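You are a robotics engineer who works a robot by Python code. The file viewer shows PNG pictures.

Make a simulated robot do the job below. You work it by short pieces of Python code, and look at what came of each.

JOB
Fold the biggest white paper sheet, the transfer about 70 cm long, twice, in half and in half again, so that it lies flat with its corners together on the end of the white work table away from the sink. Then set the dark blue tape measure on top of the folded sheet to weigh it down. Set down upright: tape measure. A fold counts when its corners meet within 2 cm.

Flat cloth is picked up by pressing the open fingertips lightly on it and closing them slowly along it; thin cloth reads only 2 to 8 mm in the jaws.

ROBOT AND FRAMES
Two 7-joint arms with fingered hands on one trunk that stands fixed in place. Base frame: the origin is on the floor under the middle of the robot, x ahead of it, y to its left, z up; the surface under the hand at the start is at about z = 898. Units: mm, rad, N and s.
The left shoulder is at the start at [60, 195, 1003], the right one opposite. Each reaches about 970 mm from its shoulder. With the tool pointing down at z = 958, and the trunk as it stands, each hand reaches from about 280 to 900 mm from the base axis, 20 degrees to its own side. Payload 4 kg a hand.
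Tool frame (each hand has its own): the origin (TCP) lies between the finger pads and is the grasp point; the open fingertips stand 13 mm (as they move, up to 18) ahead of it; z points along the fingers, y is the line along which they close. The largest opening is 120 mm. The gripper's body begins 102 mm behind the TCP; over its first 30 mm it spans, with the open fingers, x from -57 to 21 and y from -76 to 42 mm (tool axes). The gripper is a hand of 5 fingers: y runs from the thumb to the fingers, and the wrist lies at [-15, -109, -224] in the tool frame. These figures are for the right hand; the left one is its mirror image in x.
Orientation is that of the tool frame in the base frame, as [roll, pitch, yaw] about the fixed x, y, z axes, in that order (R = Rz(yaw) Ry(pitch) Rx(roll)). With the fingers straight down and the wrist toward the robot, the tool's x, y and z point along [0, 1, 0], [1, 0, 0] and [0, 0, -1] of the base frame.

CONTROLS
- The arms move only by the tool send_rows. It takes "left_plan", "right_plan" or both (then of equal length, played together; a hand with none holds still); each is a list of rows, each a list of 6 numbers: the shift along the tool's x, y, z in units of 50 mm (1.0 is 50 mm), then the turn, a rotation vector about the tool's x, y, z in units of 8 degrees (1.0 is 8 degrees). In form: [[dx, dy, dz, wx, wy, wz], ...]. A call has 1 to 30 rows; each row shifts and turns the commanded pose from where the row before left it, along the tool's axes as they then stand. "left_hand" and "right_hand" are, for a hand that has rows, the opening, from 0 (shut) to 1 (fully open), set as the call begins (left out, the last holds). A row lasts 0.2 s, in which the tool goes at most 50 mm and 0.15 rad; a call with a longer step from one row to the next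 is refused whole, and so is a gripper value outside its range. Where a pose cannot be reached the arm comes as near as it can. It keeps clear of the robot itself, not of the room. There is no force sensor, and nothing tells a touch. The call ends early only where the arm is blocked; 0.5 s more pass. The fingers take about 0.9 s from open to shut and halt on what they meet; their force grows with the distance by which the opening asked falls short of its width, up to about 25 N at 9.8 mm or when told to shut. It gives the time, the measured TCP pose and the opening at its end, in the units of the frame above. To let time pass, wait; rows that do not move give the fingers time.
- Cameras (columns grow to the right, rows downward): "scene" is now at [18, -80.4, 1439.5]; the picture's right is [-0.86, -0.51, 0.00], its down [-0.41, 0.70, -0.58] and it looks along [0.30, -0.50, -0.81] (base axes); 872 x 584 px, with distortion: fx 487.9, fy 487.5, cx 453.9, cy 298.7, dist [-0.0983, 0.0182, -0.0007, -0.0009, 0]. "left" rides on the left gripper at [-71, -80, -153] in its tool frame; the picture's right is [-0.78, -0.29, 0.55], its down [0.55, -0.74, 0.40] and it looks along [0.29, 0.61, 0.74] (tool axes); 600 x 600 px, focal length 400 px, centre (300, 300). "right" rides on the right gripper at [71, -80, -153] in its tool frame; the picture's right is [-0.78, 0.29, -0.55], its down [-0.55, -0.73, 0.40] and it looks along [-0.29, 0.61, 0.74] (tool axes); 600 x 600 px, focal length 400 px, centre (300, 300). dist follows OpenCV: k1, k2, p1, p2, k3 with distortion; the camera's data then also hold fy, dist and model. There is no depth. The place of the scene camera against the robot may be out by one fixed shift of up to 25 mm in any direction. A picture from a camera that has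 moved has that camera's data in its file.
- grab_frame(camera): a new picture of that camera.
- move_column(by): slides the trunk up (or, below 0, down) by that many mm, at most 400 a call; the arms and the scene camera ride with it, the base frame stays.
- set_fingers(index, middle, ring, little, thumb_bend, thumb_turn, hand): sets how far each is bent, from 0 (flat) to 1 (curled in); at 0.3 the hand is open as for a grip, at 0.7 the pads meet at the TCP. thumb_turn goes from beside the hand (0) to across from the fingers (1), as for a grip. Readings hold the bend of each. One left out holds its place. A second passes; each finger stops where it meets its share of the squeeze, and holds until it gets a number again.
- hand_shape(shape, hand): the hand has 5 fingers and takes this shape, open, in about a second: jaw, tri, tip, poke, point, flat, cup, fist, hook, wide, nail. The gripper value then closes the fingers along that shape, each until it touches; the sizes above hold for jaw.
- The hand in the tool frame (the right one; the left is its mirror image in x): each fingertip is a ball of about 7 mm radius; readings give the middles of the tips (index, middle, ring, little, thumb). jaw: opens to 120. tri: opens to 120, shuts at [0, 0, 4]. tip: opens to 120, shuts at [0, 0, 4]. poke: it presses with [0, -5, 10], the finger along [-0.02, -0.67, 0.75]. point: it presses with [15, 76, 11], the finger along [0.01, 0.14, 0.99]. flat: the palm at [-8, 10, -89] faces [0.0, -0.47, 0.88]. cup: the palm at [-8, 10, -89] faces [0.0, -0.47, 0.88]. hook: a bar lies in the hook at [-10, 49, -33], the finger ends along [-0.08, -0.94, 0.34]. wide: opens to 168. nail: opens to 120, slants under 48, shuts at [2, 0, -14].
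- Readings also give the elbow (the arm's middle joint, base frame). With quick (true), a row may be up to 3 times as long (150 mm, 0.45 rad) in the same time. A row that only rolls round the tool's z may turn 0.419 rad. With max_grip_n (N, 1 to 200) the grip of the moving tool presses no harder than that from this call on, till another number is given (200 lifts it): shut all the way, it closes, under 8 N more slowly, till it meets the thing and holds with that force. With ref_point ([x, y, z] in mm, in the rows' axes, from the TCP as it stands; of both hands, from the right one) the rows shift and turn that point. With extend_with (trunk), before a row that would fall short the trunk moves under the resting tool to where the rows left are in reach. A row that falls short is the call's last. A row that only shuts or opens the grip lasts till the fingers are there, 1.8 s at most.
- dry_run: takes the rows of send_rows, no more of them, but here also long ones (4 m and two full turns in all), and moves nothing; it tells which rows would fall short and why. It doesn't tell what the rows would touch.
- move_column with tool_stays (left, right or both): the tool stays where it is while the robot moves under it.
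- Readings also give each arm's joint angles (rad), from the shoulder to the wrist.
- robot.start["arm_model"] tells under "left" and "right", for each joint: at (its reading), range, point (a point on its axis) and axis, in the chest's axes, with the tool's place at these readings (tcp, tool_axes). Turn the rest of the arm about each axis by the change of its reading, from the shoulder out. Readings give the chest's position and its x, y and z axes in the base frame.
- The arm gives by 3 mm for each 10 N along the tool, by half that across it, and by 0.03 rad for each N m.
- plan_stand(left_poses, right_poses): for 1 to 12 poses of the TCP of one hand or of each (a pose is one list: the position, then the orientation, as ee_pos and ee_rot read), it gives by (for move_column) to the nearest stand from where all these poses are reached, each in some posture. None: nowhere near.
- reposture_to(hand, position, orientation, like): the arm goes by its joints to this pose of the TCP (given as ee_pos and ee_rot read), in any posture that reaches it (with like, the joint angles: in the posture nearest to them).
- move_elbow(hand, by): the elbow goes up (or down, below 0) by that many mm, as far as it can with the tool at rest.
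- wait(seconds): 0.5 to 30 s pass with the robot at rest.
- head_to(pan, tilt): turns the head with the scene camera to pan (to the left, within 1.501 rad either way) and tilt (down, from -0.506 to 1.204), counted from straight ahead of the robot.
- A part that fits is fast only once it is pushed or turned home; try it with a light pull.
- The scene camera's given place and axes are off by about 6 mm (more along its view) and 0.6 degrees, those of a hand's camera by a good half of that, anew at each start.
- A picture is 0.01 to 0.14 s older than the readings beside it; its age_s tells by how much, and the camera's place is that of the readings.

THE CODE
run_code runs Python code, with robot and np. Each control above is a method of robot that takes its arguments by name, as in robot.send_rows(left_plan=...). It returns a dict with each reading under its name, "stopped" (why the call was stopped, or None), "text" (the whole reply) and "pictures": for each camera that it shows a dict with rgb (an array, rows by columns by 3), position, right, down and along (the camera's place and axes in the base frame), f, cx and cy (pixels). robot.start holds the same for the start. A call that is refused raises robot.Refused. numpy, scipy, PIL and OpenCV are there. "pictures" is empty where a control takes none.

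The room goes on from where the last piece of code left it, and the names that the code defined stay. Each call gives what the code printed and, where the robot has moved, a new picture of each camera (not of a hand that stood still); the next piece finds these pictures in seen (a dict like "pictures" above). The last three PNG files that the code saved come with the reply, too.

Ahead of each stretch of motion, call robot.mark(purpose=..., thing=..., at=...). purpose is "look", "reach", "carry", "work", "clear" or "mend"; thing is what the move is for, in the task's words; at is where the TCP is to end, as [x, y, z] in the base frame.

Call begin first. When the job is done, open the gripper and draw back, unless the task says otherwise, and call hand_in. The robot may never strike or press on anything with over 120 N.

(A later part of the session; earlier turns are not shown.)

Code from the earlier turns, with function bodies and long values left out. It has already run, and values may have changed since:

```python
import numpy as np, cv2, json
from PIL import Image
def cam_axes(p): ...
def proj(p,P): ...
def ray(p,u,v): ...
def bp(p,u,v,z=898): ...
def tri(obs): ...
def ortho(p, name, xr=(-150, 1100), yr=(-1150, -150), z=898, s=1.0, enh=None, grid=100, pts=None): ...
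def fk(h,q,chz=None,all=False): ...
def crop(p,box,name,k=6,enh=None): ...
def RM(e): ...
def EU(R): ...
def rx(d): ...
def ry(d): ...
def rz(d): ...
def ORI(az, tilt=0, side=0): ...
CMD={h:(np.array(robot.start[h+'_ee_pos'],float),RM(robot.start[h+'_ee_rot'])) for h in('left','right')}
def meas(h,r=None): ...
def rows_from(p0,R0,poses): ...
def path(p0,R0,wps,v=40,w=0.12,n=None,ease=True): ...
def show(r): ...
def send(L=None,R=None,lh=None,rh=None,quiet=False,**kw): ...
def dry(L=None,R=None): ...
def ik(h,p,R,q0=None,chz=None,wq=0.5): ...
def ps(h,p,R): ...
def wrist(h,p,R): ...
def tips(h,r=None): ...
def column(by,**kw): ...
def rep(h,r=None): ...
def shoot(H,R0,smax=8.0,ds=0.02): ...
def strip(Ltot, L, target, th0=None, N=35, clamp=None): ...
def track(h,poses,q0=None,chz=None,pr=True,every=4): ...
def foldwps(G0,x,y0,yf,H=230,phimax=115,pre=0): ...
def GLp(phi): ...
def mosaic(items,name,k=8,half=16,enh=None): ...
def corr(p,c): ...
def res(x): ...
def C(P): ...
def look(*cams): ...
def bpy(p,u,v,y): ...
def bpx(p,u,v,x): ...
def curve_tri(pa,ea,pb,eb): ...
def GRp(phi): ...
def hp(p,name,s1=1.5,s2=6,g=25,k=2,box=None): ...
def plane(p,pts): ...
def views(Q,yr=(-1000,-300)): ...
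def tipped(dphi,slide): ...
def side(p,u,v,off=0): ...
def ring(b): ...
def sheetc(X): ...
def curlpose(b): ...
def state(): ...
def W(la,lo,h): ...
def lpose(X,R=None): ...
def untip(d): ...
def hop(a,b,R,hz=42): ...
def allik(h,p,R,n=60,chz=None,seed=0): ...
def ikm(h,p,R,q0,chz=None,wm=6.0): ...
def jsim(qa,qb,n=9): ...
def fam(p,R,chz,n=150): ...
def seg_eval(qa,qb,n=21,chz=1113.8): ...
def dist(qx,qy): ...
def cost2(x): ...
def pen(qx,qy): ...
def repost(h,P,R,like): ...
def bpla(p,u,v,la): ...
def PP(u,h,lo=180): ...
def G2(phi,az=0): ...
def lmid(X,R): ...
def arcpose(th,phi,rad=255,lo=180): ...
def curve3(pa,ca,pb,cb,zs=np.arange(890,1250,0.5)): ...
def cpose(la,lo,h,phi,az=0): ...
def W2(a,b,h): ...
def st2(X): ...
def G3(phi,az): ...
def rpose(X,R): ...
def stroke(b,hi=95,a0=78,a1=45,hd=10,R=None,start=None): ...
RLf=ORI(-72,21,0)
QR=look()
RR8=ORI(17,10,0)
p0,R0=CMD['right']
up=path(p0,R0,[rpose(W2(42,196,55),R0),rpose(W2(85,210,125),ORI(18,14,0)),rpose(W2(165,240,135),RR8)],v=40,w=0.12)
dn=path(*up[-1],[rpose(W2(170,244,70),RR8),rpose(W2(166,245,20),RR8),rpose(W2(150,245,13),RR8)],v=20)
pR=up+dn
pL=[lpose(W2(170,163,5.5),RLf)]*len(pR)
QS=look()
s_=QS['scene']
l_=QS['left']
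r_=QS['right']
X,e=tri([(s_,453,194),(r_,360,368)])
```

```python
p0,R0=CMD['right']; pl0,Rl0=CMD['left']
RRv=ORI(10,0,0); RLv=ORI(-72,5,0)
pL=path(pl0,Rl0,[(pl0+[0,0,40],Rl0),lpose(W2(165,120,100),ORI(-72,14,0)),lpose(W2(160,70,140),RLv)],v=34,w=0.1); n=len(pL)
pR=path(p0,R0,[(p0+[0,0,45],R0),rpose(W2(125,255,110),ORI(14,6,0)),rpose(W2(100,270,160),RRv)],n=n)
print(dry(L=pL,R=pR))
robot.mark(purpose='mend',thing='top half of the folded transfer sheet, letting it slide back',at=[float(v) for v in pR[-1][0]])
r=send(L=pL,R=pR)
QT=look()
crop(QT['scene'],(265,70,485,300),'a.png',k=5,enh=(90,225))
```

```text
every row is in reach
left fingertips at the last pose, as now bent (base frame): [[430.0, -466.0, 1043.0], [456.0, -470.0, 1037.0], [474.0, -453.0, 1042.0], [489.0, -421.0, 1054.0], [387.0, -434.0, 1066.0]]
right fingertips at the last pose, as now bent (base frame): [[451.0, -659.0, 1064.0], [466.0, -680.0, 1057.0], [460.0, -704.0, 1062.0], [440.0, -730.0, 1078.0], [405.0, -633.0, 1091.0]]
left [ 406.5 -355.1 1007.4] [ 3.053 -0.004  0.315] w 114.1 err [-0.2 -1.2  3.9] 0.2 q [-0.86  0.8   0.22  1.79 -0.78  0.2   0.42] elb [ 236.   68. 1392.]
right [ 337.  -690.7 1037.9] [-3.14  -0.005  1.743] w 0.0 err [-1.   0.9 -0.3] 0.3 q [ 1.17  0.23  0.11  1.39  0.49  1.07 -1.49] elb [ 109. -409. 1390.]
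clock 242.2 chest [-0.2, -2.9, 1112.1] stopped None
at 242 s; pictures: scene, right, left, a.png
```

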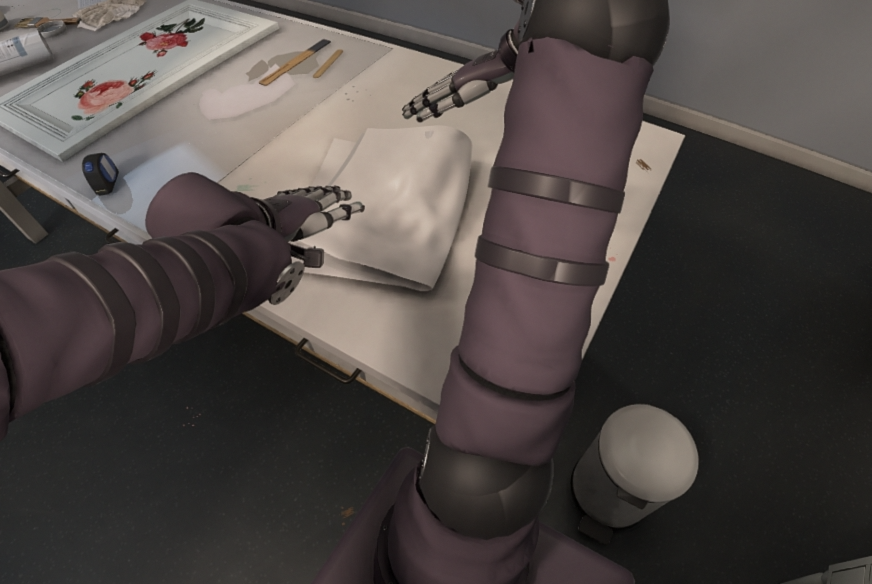

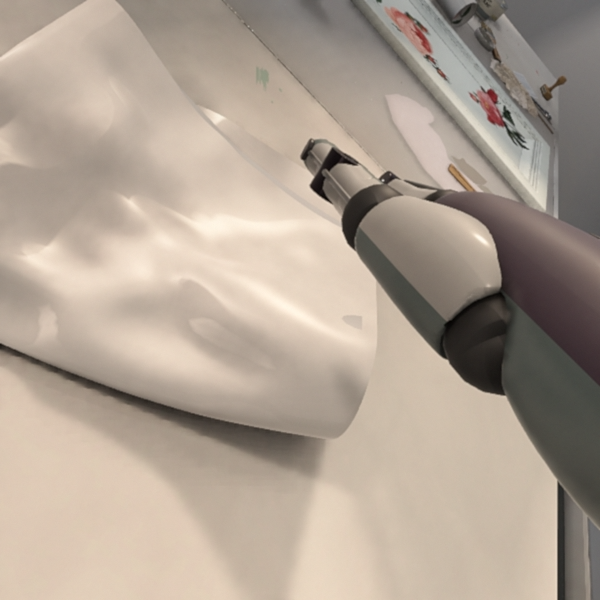

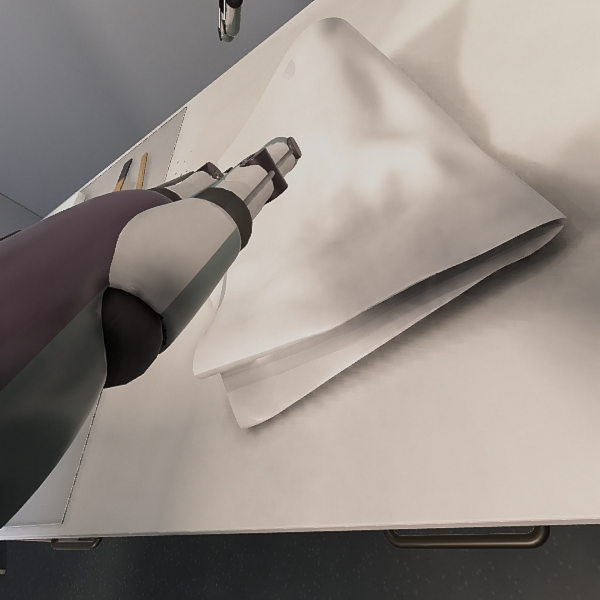

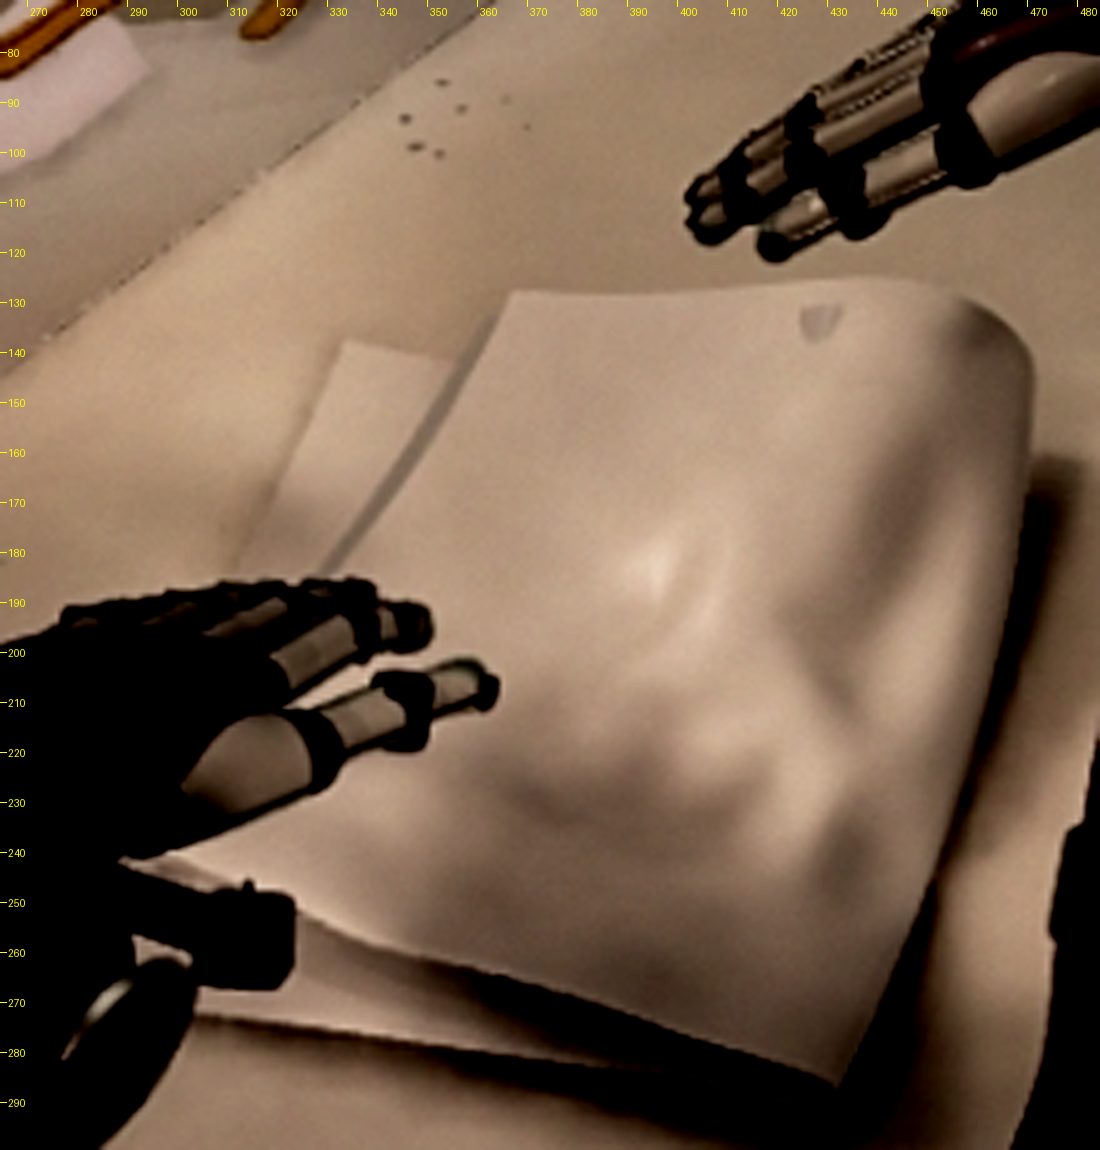

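```python
s_=QT['scene']; l_=QT['left']; r_=QT['right']
X,e=tri([(s_,432,287),(l_,566,217)]); print('K',st2(X),e)
print('A',[st2(bp(l_,243,428,z=z)).tolist() for z in (899,909,919)])
print('B',[st2(bp(l_,194,375,z=z)).tolist() for z in (929,949,969)])
X,e=tri([(r_,113,-2),(l_,194,375)]); print('B',st2(X),e)
X,e=tri([(s_,428,134),(l_,289,68),(r_,352,321)]); print('spot',st2(X),e)
for nm,uv in [('C',(367,127.5)),('Dt',(333,138)),('Tedge',(311,182)),('Fedge',(332,184)),('f',(451,245)),('f',(467,195)),('f',(471,145)),('top',(440,125))]:
    print(nm,uv,[st2(bp(s_,*uv,z=z)).tolist() for z in (899,914,929,949,969)])
for uv in [(0,345),(100,384),(200,415),(335,437)]: print('r',uv,[st2(bp(r_,*uv,z=z)).tolist() for z in (904,914,929)])
for uv in [(560,213),(480,148),(400,68),(345,22)]: print('l',uv,[st2(bp(l_,*uv,z=z)).tolist() for z in (904,914,929,949)])
cs=[(305,272.5),(340,277),(380,282)]; cl=[(243,428),(300,398),(400,335),(470,287),(520,261),(566,222)]
for o in curve3(s_,cs,l_,cl,np.arange(890,1000,.5)): print('beam1',st2(W(*o[0])),o[1])
cs=[(300,241),(340,258),(380,269),(410,280)]; cl=[(194,375),(260,355),(330,331),(420,280),(500,245),(566,217)]
for o in curve3(s_,cs,l_,cl,np.arange(890,1000,.5)): print('beam2',st2(W(*o[0])),o[1])
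crop(l_,(150,0,600,450),'a.png',k=3,enh=(90,240))
crop(r_,(0,0,420,460),'b.png',k=3,enh=(120,240))
```

```text
K [ 0.3 -2.5 28.5] [array([-0.2,  0.7]), array([-1.2, -1.6])]
A [[277.6, 15.2, 0.0], [270.0, 8.5, 10.0], [262.4, 1.8, 20.0]]
B [[298.3, 71.8, 30.0], [279.2, 51.6, 50.0], [260.1, 31.4, 70.0]]
B [276.5  47.8  56.8] [array([-2.3,  2.7]), array([-3.7, -0.6])]
spot [ 70.6 312.8  81.2] [array([0.9, 0.3]), array([-0.9,  0.7]), array([ 0.3, -1. ])]
C (367, 127.5) [[236.5, 423.7, 0.0], [228.3, 403.3, 15.0], [220.2, 382.8, 30.0], [209.3, 355.6, 50.0], [198.4, 328.3, 70.0]]
Dt (333, 138) [[298.3, 374.6, 0.0], [288.6, 355.3, 15.0], [279.0, 336.0, 30.0], [266.2, 310.3, 50.0], [253.4, 284.6, 70.0]]
Tedge (311, 182) [[294.3, 230.6, 0.0], [284.8, 214.6, 15.0], [275.3, 198.7, 30.0], [262.7, 177.5, 50.0], [250.0, 156.3, 70.0]]
Fedge (332, 184) [[250.9, 232.0, 0.0], [242.4, 216.1, 15.0], [234.0, 200.1, 30.0], [222.6, 178.9, 50.0], [211.3, 157.6, 70.0]]
f (451, 245) [[-8.3, 116.4, 0.0], [-10.7, 103.2, 15.0], [-13.2, 89.9, 30.0], [-16.4, 72.3, 50.0], [-19.6, 54.6, 70.0]]
f (467, 195) [[-15.0, 248.5, 0.0], [-17.3, 232.1, 15.0], [-19.6, 215.8, 30.0], [-22.5, 194.0, 50.0], [-25.6, 172.3, 70.0]]
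f (471, 145) [[1.9, 403.4, 0.0], [-0.7, 383.5, 15.0], [-3.4, 363.5, 30.0], [-7.0, 336.9, 50.0], [-10.5, 310.3, 70.0]]
top (440, 125) [[80.4, 461.4, 0.0], [75.9, 440.1, 15.0], [71.4, 418.7, 30.0], [65.4, 390.3, 50.0], [59.3, 361.9, 70.0]]
r (0, 345) [[-9.9, 109.5, 5.0], [-12.8, 111.0, 15.0], [-17.2, 113.4, 30.0]]
r (100, 384) [[-13.2, 170.2, 5.0], [-16.1, 169.7, 15.0], [-20.4, 168.8, 30.0]]
r (200, 415) [[-12.0, 241.3, 5.0], [-14.9, 238.3, 15.0], [-19.2, 233.7, 30.0]]
r (335, 437) [[6.4, 363.4, 5.0], [2.9, 356.1, 15.0], [-2.5, 345.2, 30.0]]
l (560, 213) [[-7.8, 16.9, 5.0], [-4.1, 10.0, 15.0], [1.5, -0.3, 30.0], [8.9, -14.1, 50.0]]
l (480, 148) [[-10.1, 112.5, 5.0], [-6.4, 101.7, 15.0], [-0.7, 85.7, 30.0], [6.9, 64.2, 50.0]]
l (400, 68) [[-26.6, 294.9, 5.0], [-22.1, 276.9, 15.0], [-15.4, 249.7, 30.0], [-6.5, 213.6, 50.0]]
l (345, 22) [[-36.6, 499.3, 5.0], [-31.8, 473.0, 15.0], [-24.4, 433.7, 30.0], [-14.8, 381.1, 50.0]]
beam1 [221.    7.2   4.5] 0.2
beam1 [142.1 -20.7  45.5] 0.1
beam1 [ 74.6 -26.5  56. ] 0.1
beam2 [259.4  79.3  -2.5] 0.1
beam2 [178.7  59.1  -9. ] 1.9
beam2 [100.4  42.1  -1.5] 0.0
beam2 [39.1 10.9 22. ] 0.2
at 242 s; pictures: a.png, b.png
```

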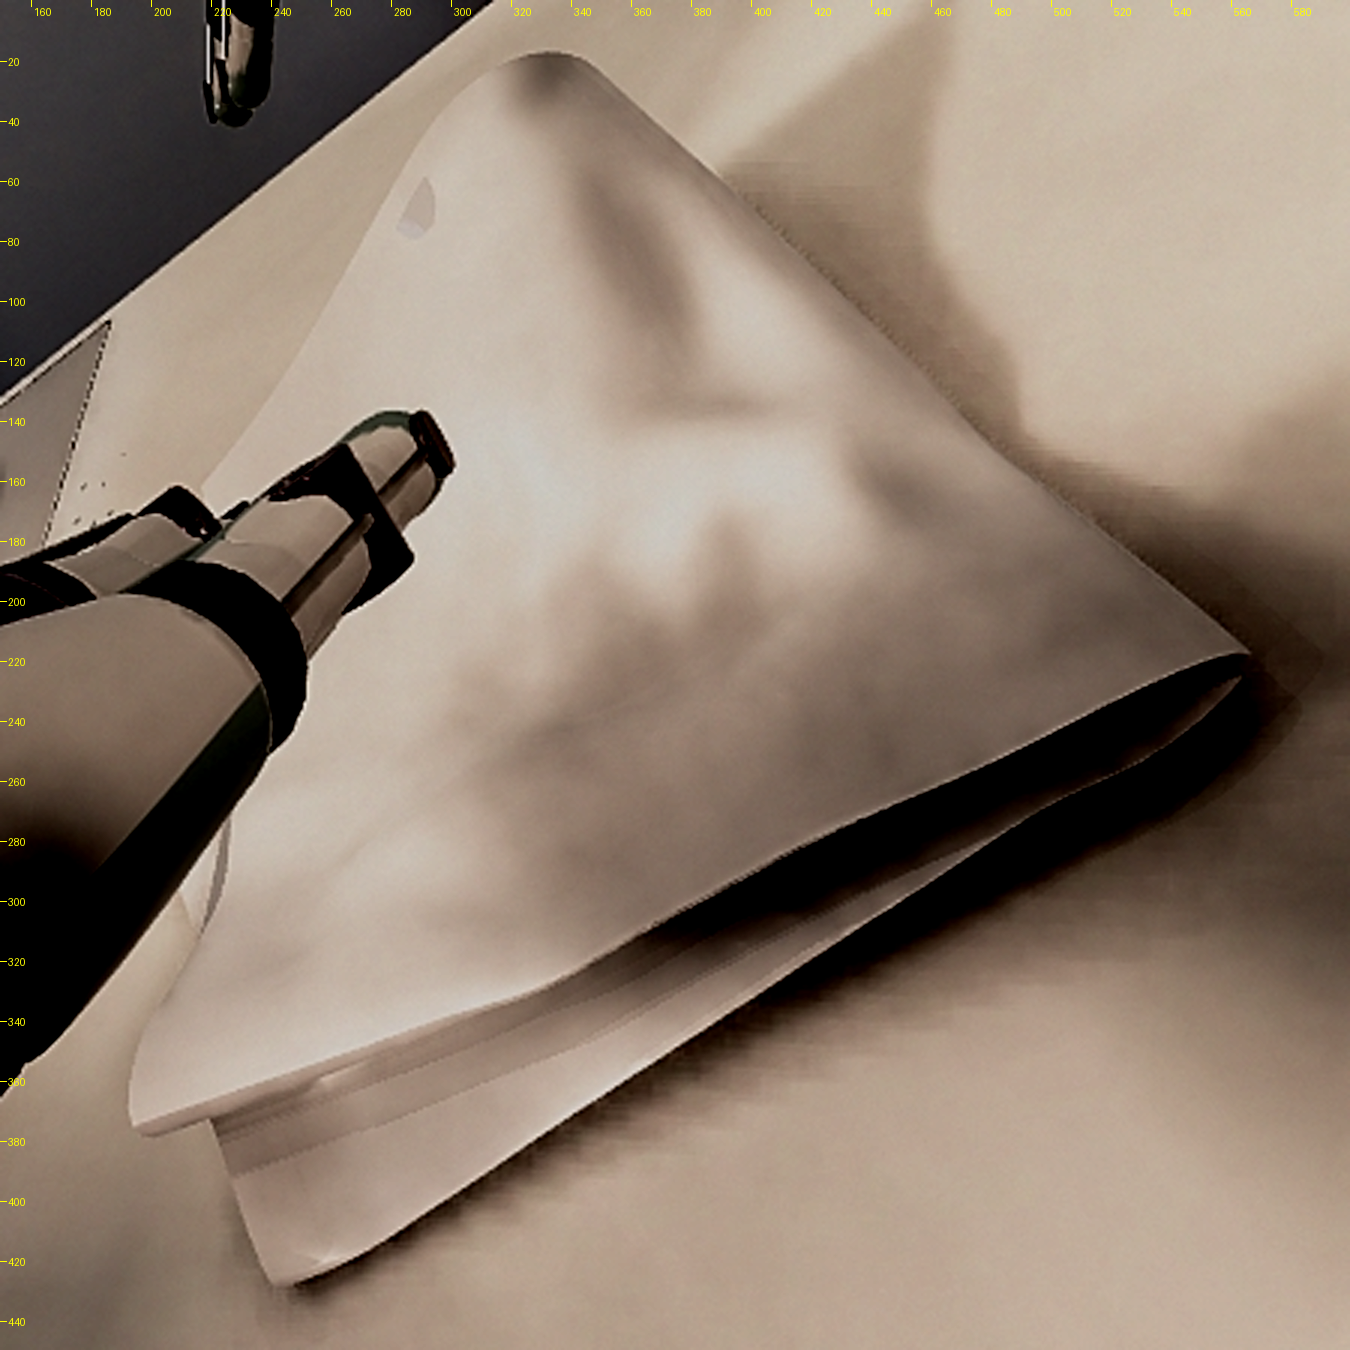

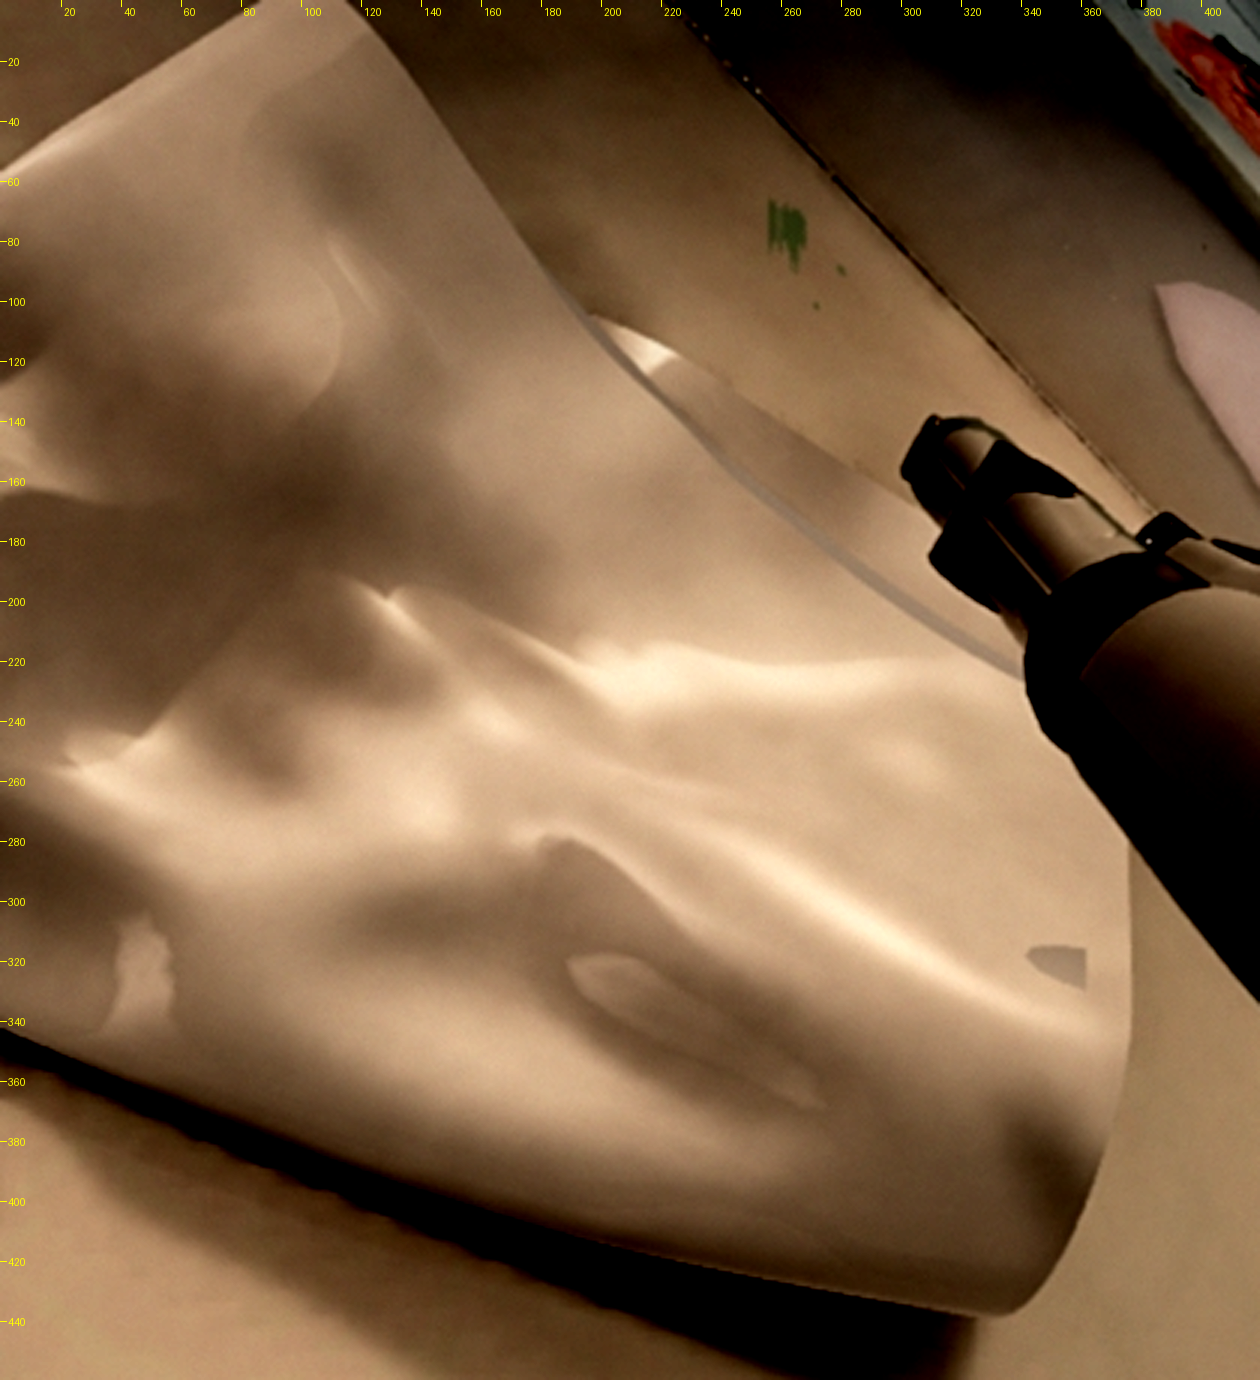

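```python
RRp=ORI(14,3,0); RLd=ORI(-71,15,0)
p0,R0=CMD['right']; pl0,Rl0=CMD['left']
pR=path(p0,R0,[rpose(W2(215,305,125),RRp),rpose(W2(267,318,62),RRp),rpose(W2(268,318,25),RRp),rpose(W2(268,318,-2),RRp)],v=30,w=0.1); n=len(pR)
pL=path(pl0,Rl0,[lpose(W2(215,88,115),ORI(-71,11,0)),lpose(W2(238,97,75),RLd)],n=n-2)
pL+=path(*pL[-1],[lpose(W2(238,95,30),RLd),lpose(W2(238,92,8),RLd)],n=6)
print(n,dry(L=pL,R=pR+[pR[-1]]*(len(pL)-n)))
robot.mark(purpose='mend',thing='top half of the folded transfer sheet, drawing it straight',at=[float(v) for v in pL[-1][0]])
r=send(L=pL,R=pR); rep('right'); rep('left'); print([st2(t).tolist() for t in tips('right')]); print([st2(t).tolist() for t in tips('left')])
QU=look()
crop(QU['scene'],(255,70,485,300),'a.png',k=5,enh=(90,225))
```

```text
11 every row is in reach
left fingertips at the last pose, as now bent (base frame): [[511.0, -460.0, 908.0], [537.0, -464.0, 905.0], [554.0, -447.0, 908.0], [567.0, -413.0, 916.0], [464.0, -427.0, 924.0]]
right fingertips at the last pose, as now bent (base frame): [[624.0, -649.0, 902.0], [640.0, -669.0, 895.0], [637.0, -693.0, 901.0], [617.0, -721.0, 915.0], [574.0, -626.0, 927.0]]
left [ 488.9 -357.1  852.9] [2.87  0.    0.332] w 0.1 err [ 1.  -0.8  2.9] 0.6 q [-0.9   1.15 -0.1   1.7  -0.61 -0.36  0.24] elb [ 271.  -10. 1305.]
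right [ 517.3 -689.8  870.1] [3.065 0.004 1.818] w 114.5 err [ 2.6 -1.   0.6] 1.4 q [ 1.01  0.73  0.21  1.08  0.43  0.83 -1.48] elb [ 204. -484. 1261.]
clock 245.8 chest [0.2, -2.6, 1112.1] stopped None
right [ 517.3 -689.8  870.1] err [ 2.6 -1.   0.6] w 114.5 tipz [904.8 901.9 904.1 917.3 928.7] tool [[12.0, 116.2, -25.9], [-10.7, 129.7, -21.9], [46.0, 75.7, -53.1]]
left [ 488.9 -357.1  852.9] err [ 1.  -0.8  2.9] w 0.1 tipz [908.9 907.7 907.3 915.6 925.1] tool [[-13.3, 117.2, -25.5], [11.0, 129.4, -20.9], [-45.7, 76.7, -53.6]]
[[258.4, 295.3, 5.8], [269.9, 319.2, 2.9], [256.1, 339.8, 5.1], [227.8, 361.0, 18.3], [219.4, 257.2, 29.7]]
[[214.7, 79.5, 9.9], [238.9, 92.7, 8.7], [261.6, 81.4, 8.3], [284.2, 53.8, 16.6], [182.9, 32.5, 26.1]]
at 246 s; pictures: scene, right, left, a.png
```

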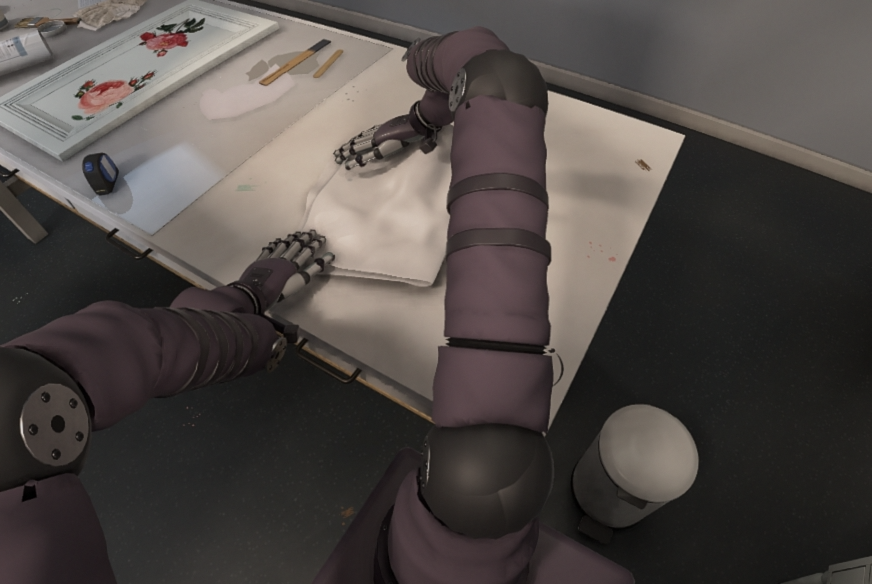

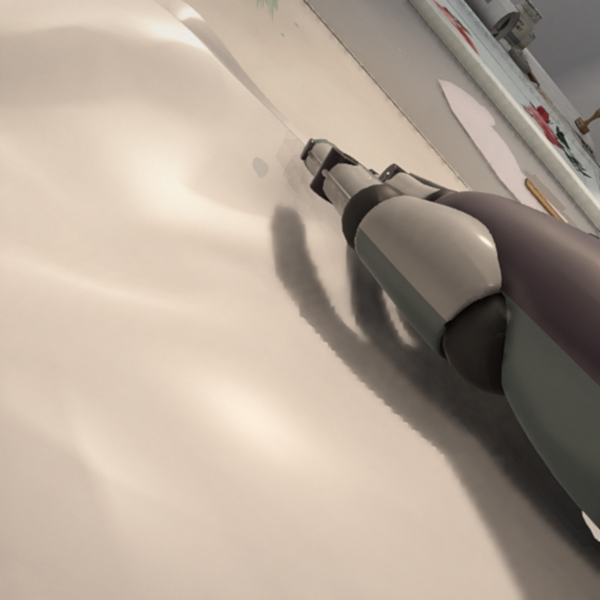

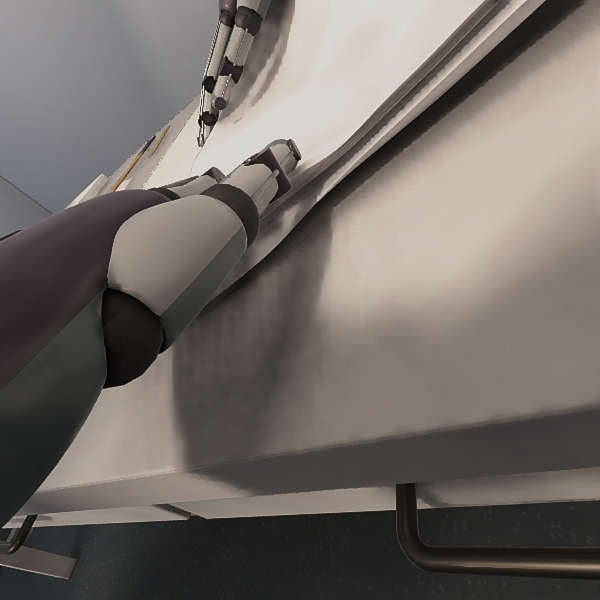

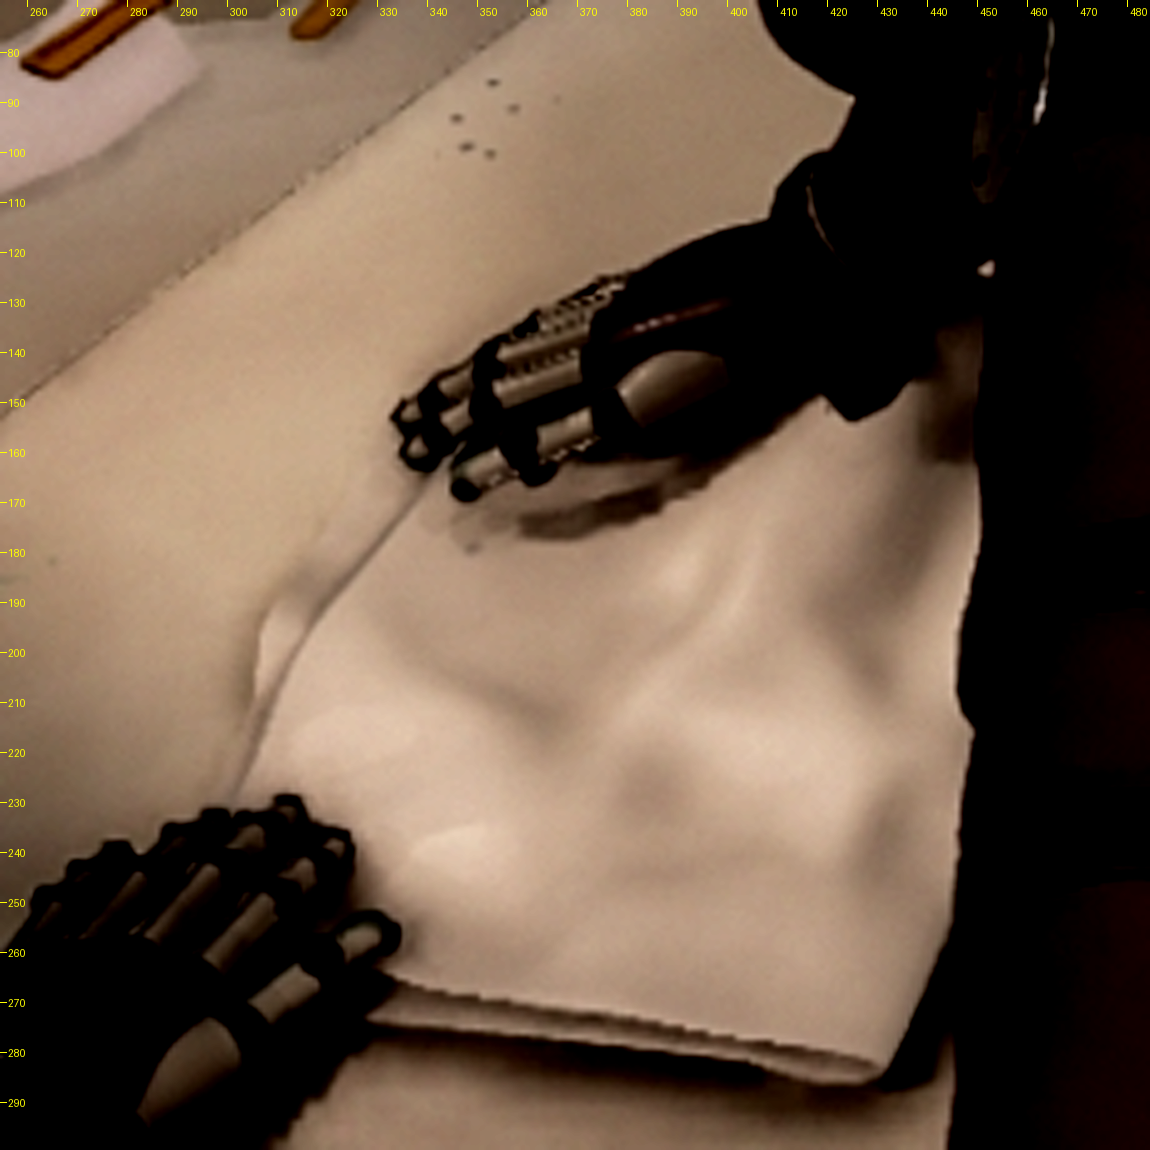

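```python
def T3(s_,pts,zs=(899,909,924)):
    for nm,uv in pts: print(nm,uv,[st2(bp(s_,*uv,z=z)).tolist() for z in zs])
T3(QU['scene'],[('b1',(328,274)),('b2',(335,265)),('K',(431,284)),('Fe',(301,227)),('Fe',(314,197)),('Fe',(340,165)),('T',(321,172))])
pL=path(*CMD['left'],[lpose(W2(240,66,7),RLd)],n=6)
r=send(L=pL,quiet=True); rep('left'); rep('right')
QV=look()
crop(QV['scene'],(255,70,485,300),'a.png',k=5,enh=(90,225))
Image.fromarray(QV['right']['rgb']).save('b.png')
```

```text
b1 (328, 274) [[183.9, 14.4, 0.0], [179.3, 7.1, 10.0], [172.4, -3.7, 25.0]]
b2 (335, 265) [[178.6, 35.4, 0.0], [174.0, 27.8, 10.0], [167.3, 16.4, 25.0]]
K (431, 284) [[8.8, 25.5, 0.0], [7.0, 18.1, 10.0], [4.2, 7.0, 25.0]]
Fe (301, 227) [[269.2, 110.1, 0.0], [263.3, 101.3, 10.0], [254.4, 88.3, 25.0]]
Fe (314, 197) [[273.5, 190.2, 0.0], [267.6, 180.2, 10.0], [258.5, 165.2, 25.0]]
Fe (340, 165) [[254.4, 290.2, 0.0], [248.7, 278.6, 10.0], [240.2, 261.4, 25.0]]
T (321, 172) [[285.4, 262.7, 0.0], [279.2, 251.6, 10.0], [269.9, 234.9, 25.0]]
left [ 480.3 -331.7  853.3] err [-0.7 -0.6  4.3] w 114.1 tipz [909.6 906.1 909.2 916.  923.9] tool [[-11.9, 116.9, -26.0], [10.5, 127.0, -19.5], [-45.9, 75.7, -52.4]]
right [ 516.4 -691.5  873.4] err [ 1.7 -2.7  3.9] w 114.5 tipz [908.8 904.  908.3 921.4 932.4] tool [[12.0, 116.2, -25.9], [-10.8, 127.7, -19.9], [46.0, 75.7, -53.1]]
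at 248 s; pictures: scene, left, a.png, b.png
```

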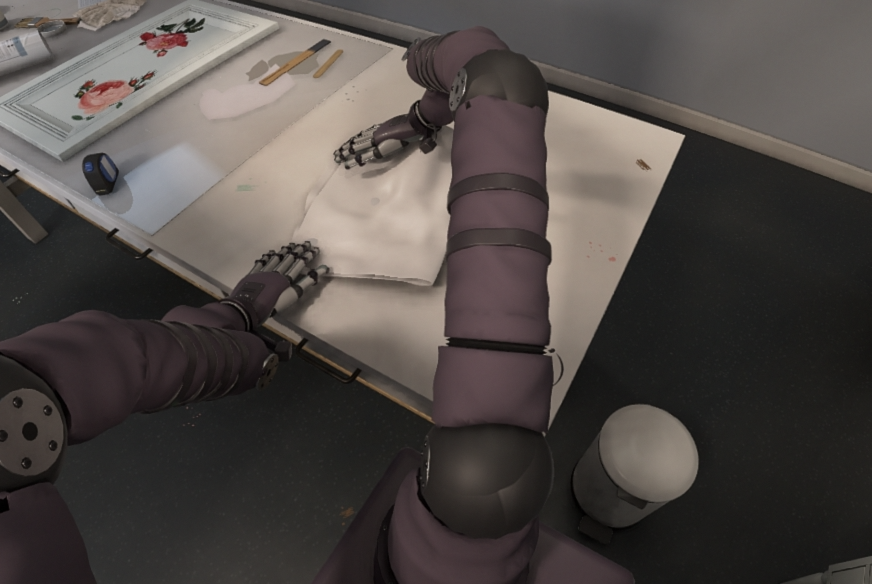

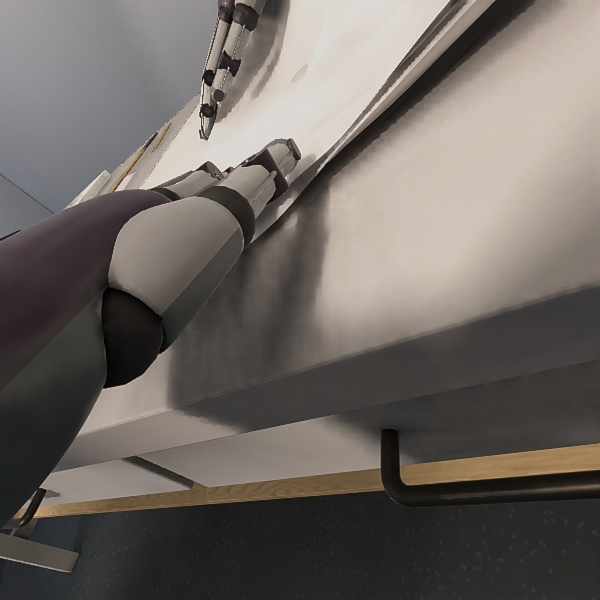

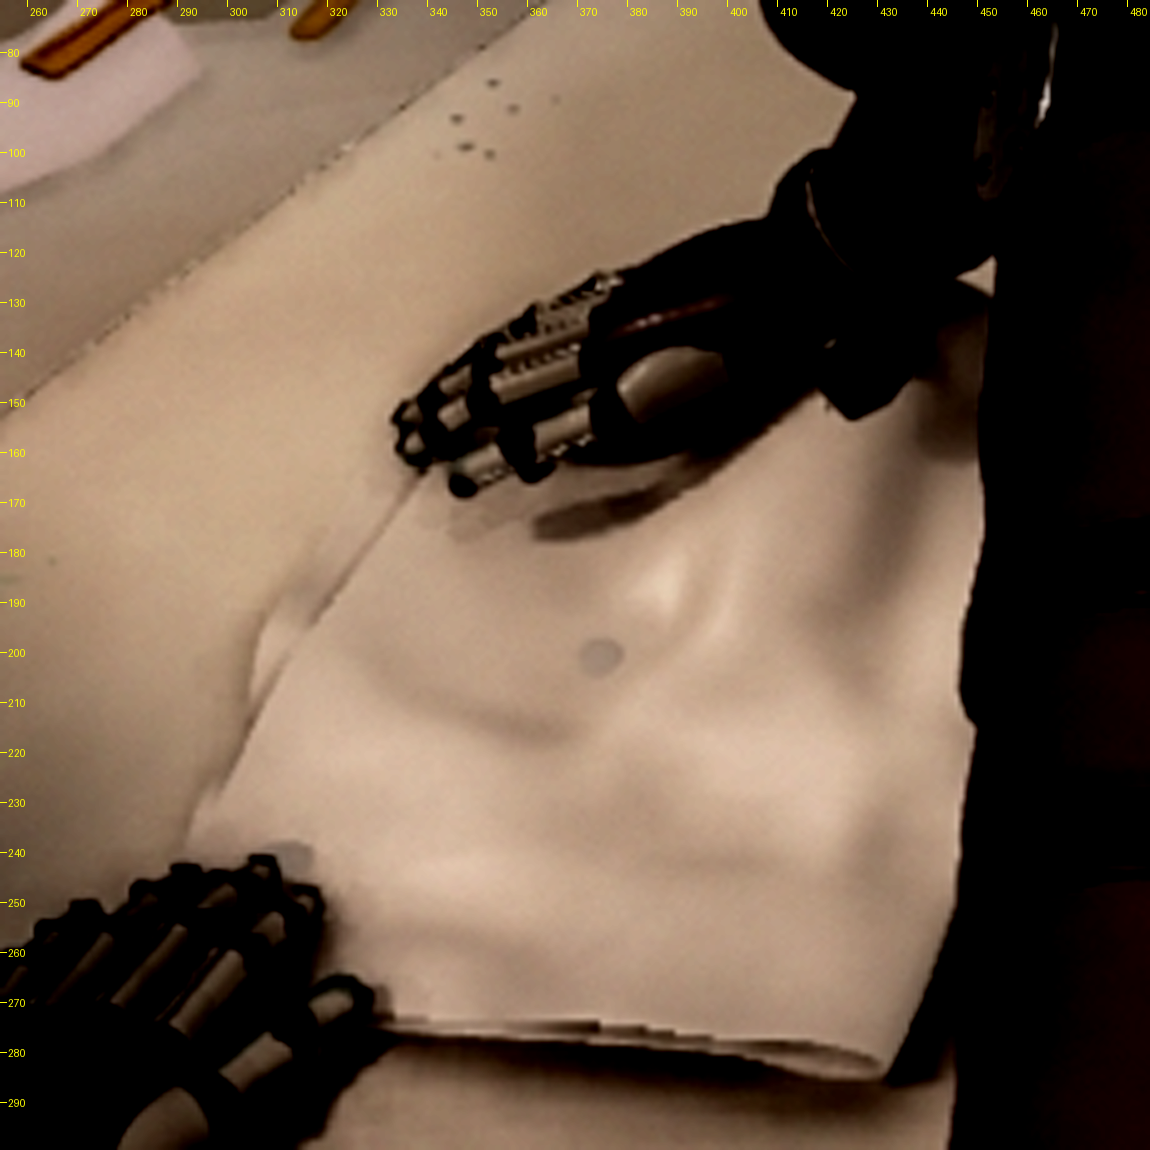

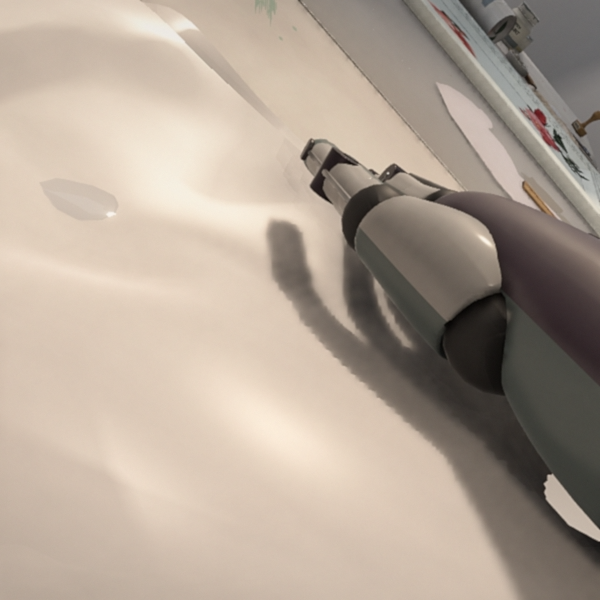

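```python
pR=path(*CMD['right'],[rpose(W2(259,341,-2),RRp)],n=7)
pL=[lpose(W2(240,66,2),RLd)]*7
robot.mark(purpose='mend',thing='inner layer of the folded transfer sheet, pulling out its ruck',at=[float(v) for v in pR[-1][0]])
r=send(L=pL,R=pR,quiet=True); rep('left'); rep('right'); print([st2(t).tolist() for t in tips('right')])
QW=look()
crop(QW['scene'],(255,70,485,300),'a.png',k=5,enh=(90,225))
crop(QW['scene'],(280,110,400,230),'b.png',k=9,enh=(140,205))
```

```text
left [ 480.4 -332.3  848.8] err [-0.6 -1.2  4.8] w 0.0 tipz [906.4 904.2 906.1 912.5 920.2] tool [[-11.9, 116.9, -26.0], [10.5, 128.0, -20.4], [-45.9, 75.7, -52.4]]
right [ 516.2 -711.   871.5] err [2.2 2.5 2. ] w 114.5 tipz [907.3 903.7 906.6 919.6 930.8] tool [[12.0, 116.2, -25.9], [-9.0, 128.7, -21.1], [46.0, 75.7, -53.1]]
[[249.8, 312.2, 8.3], [261.1, 334.0, 4.7], [248.7, 356.8, 7.6], [220.7, 378.6, 20.6], [209.6, 275.1, 31.8]]
at 251 s; pictures: scene, right, left, a.png, b.png
```

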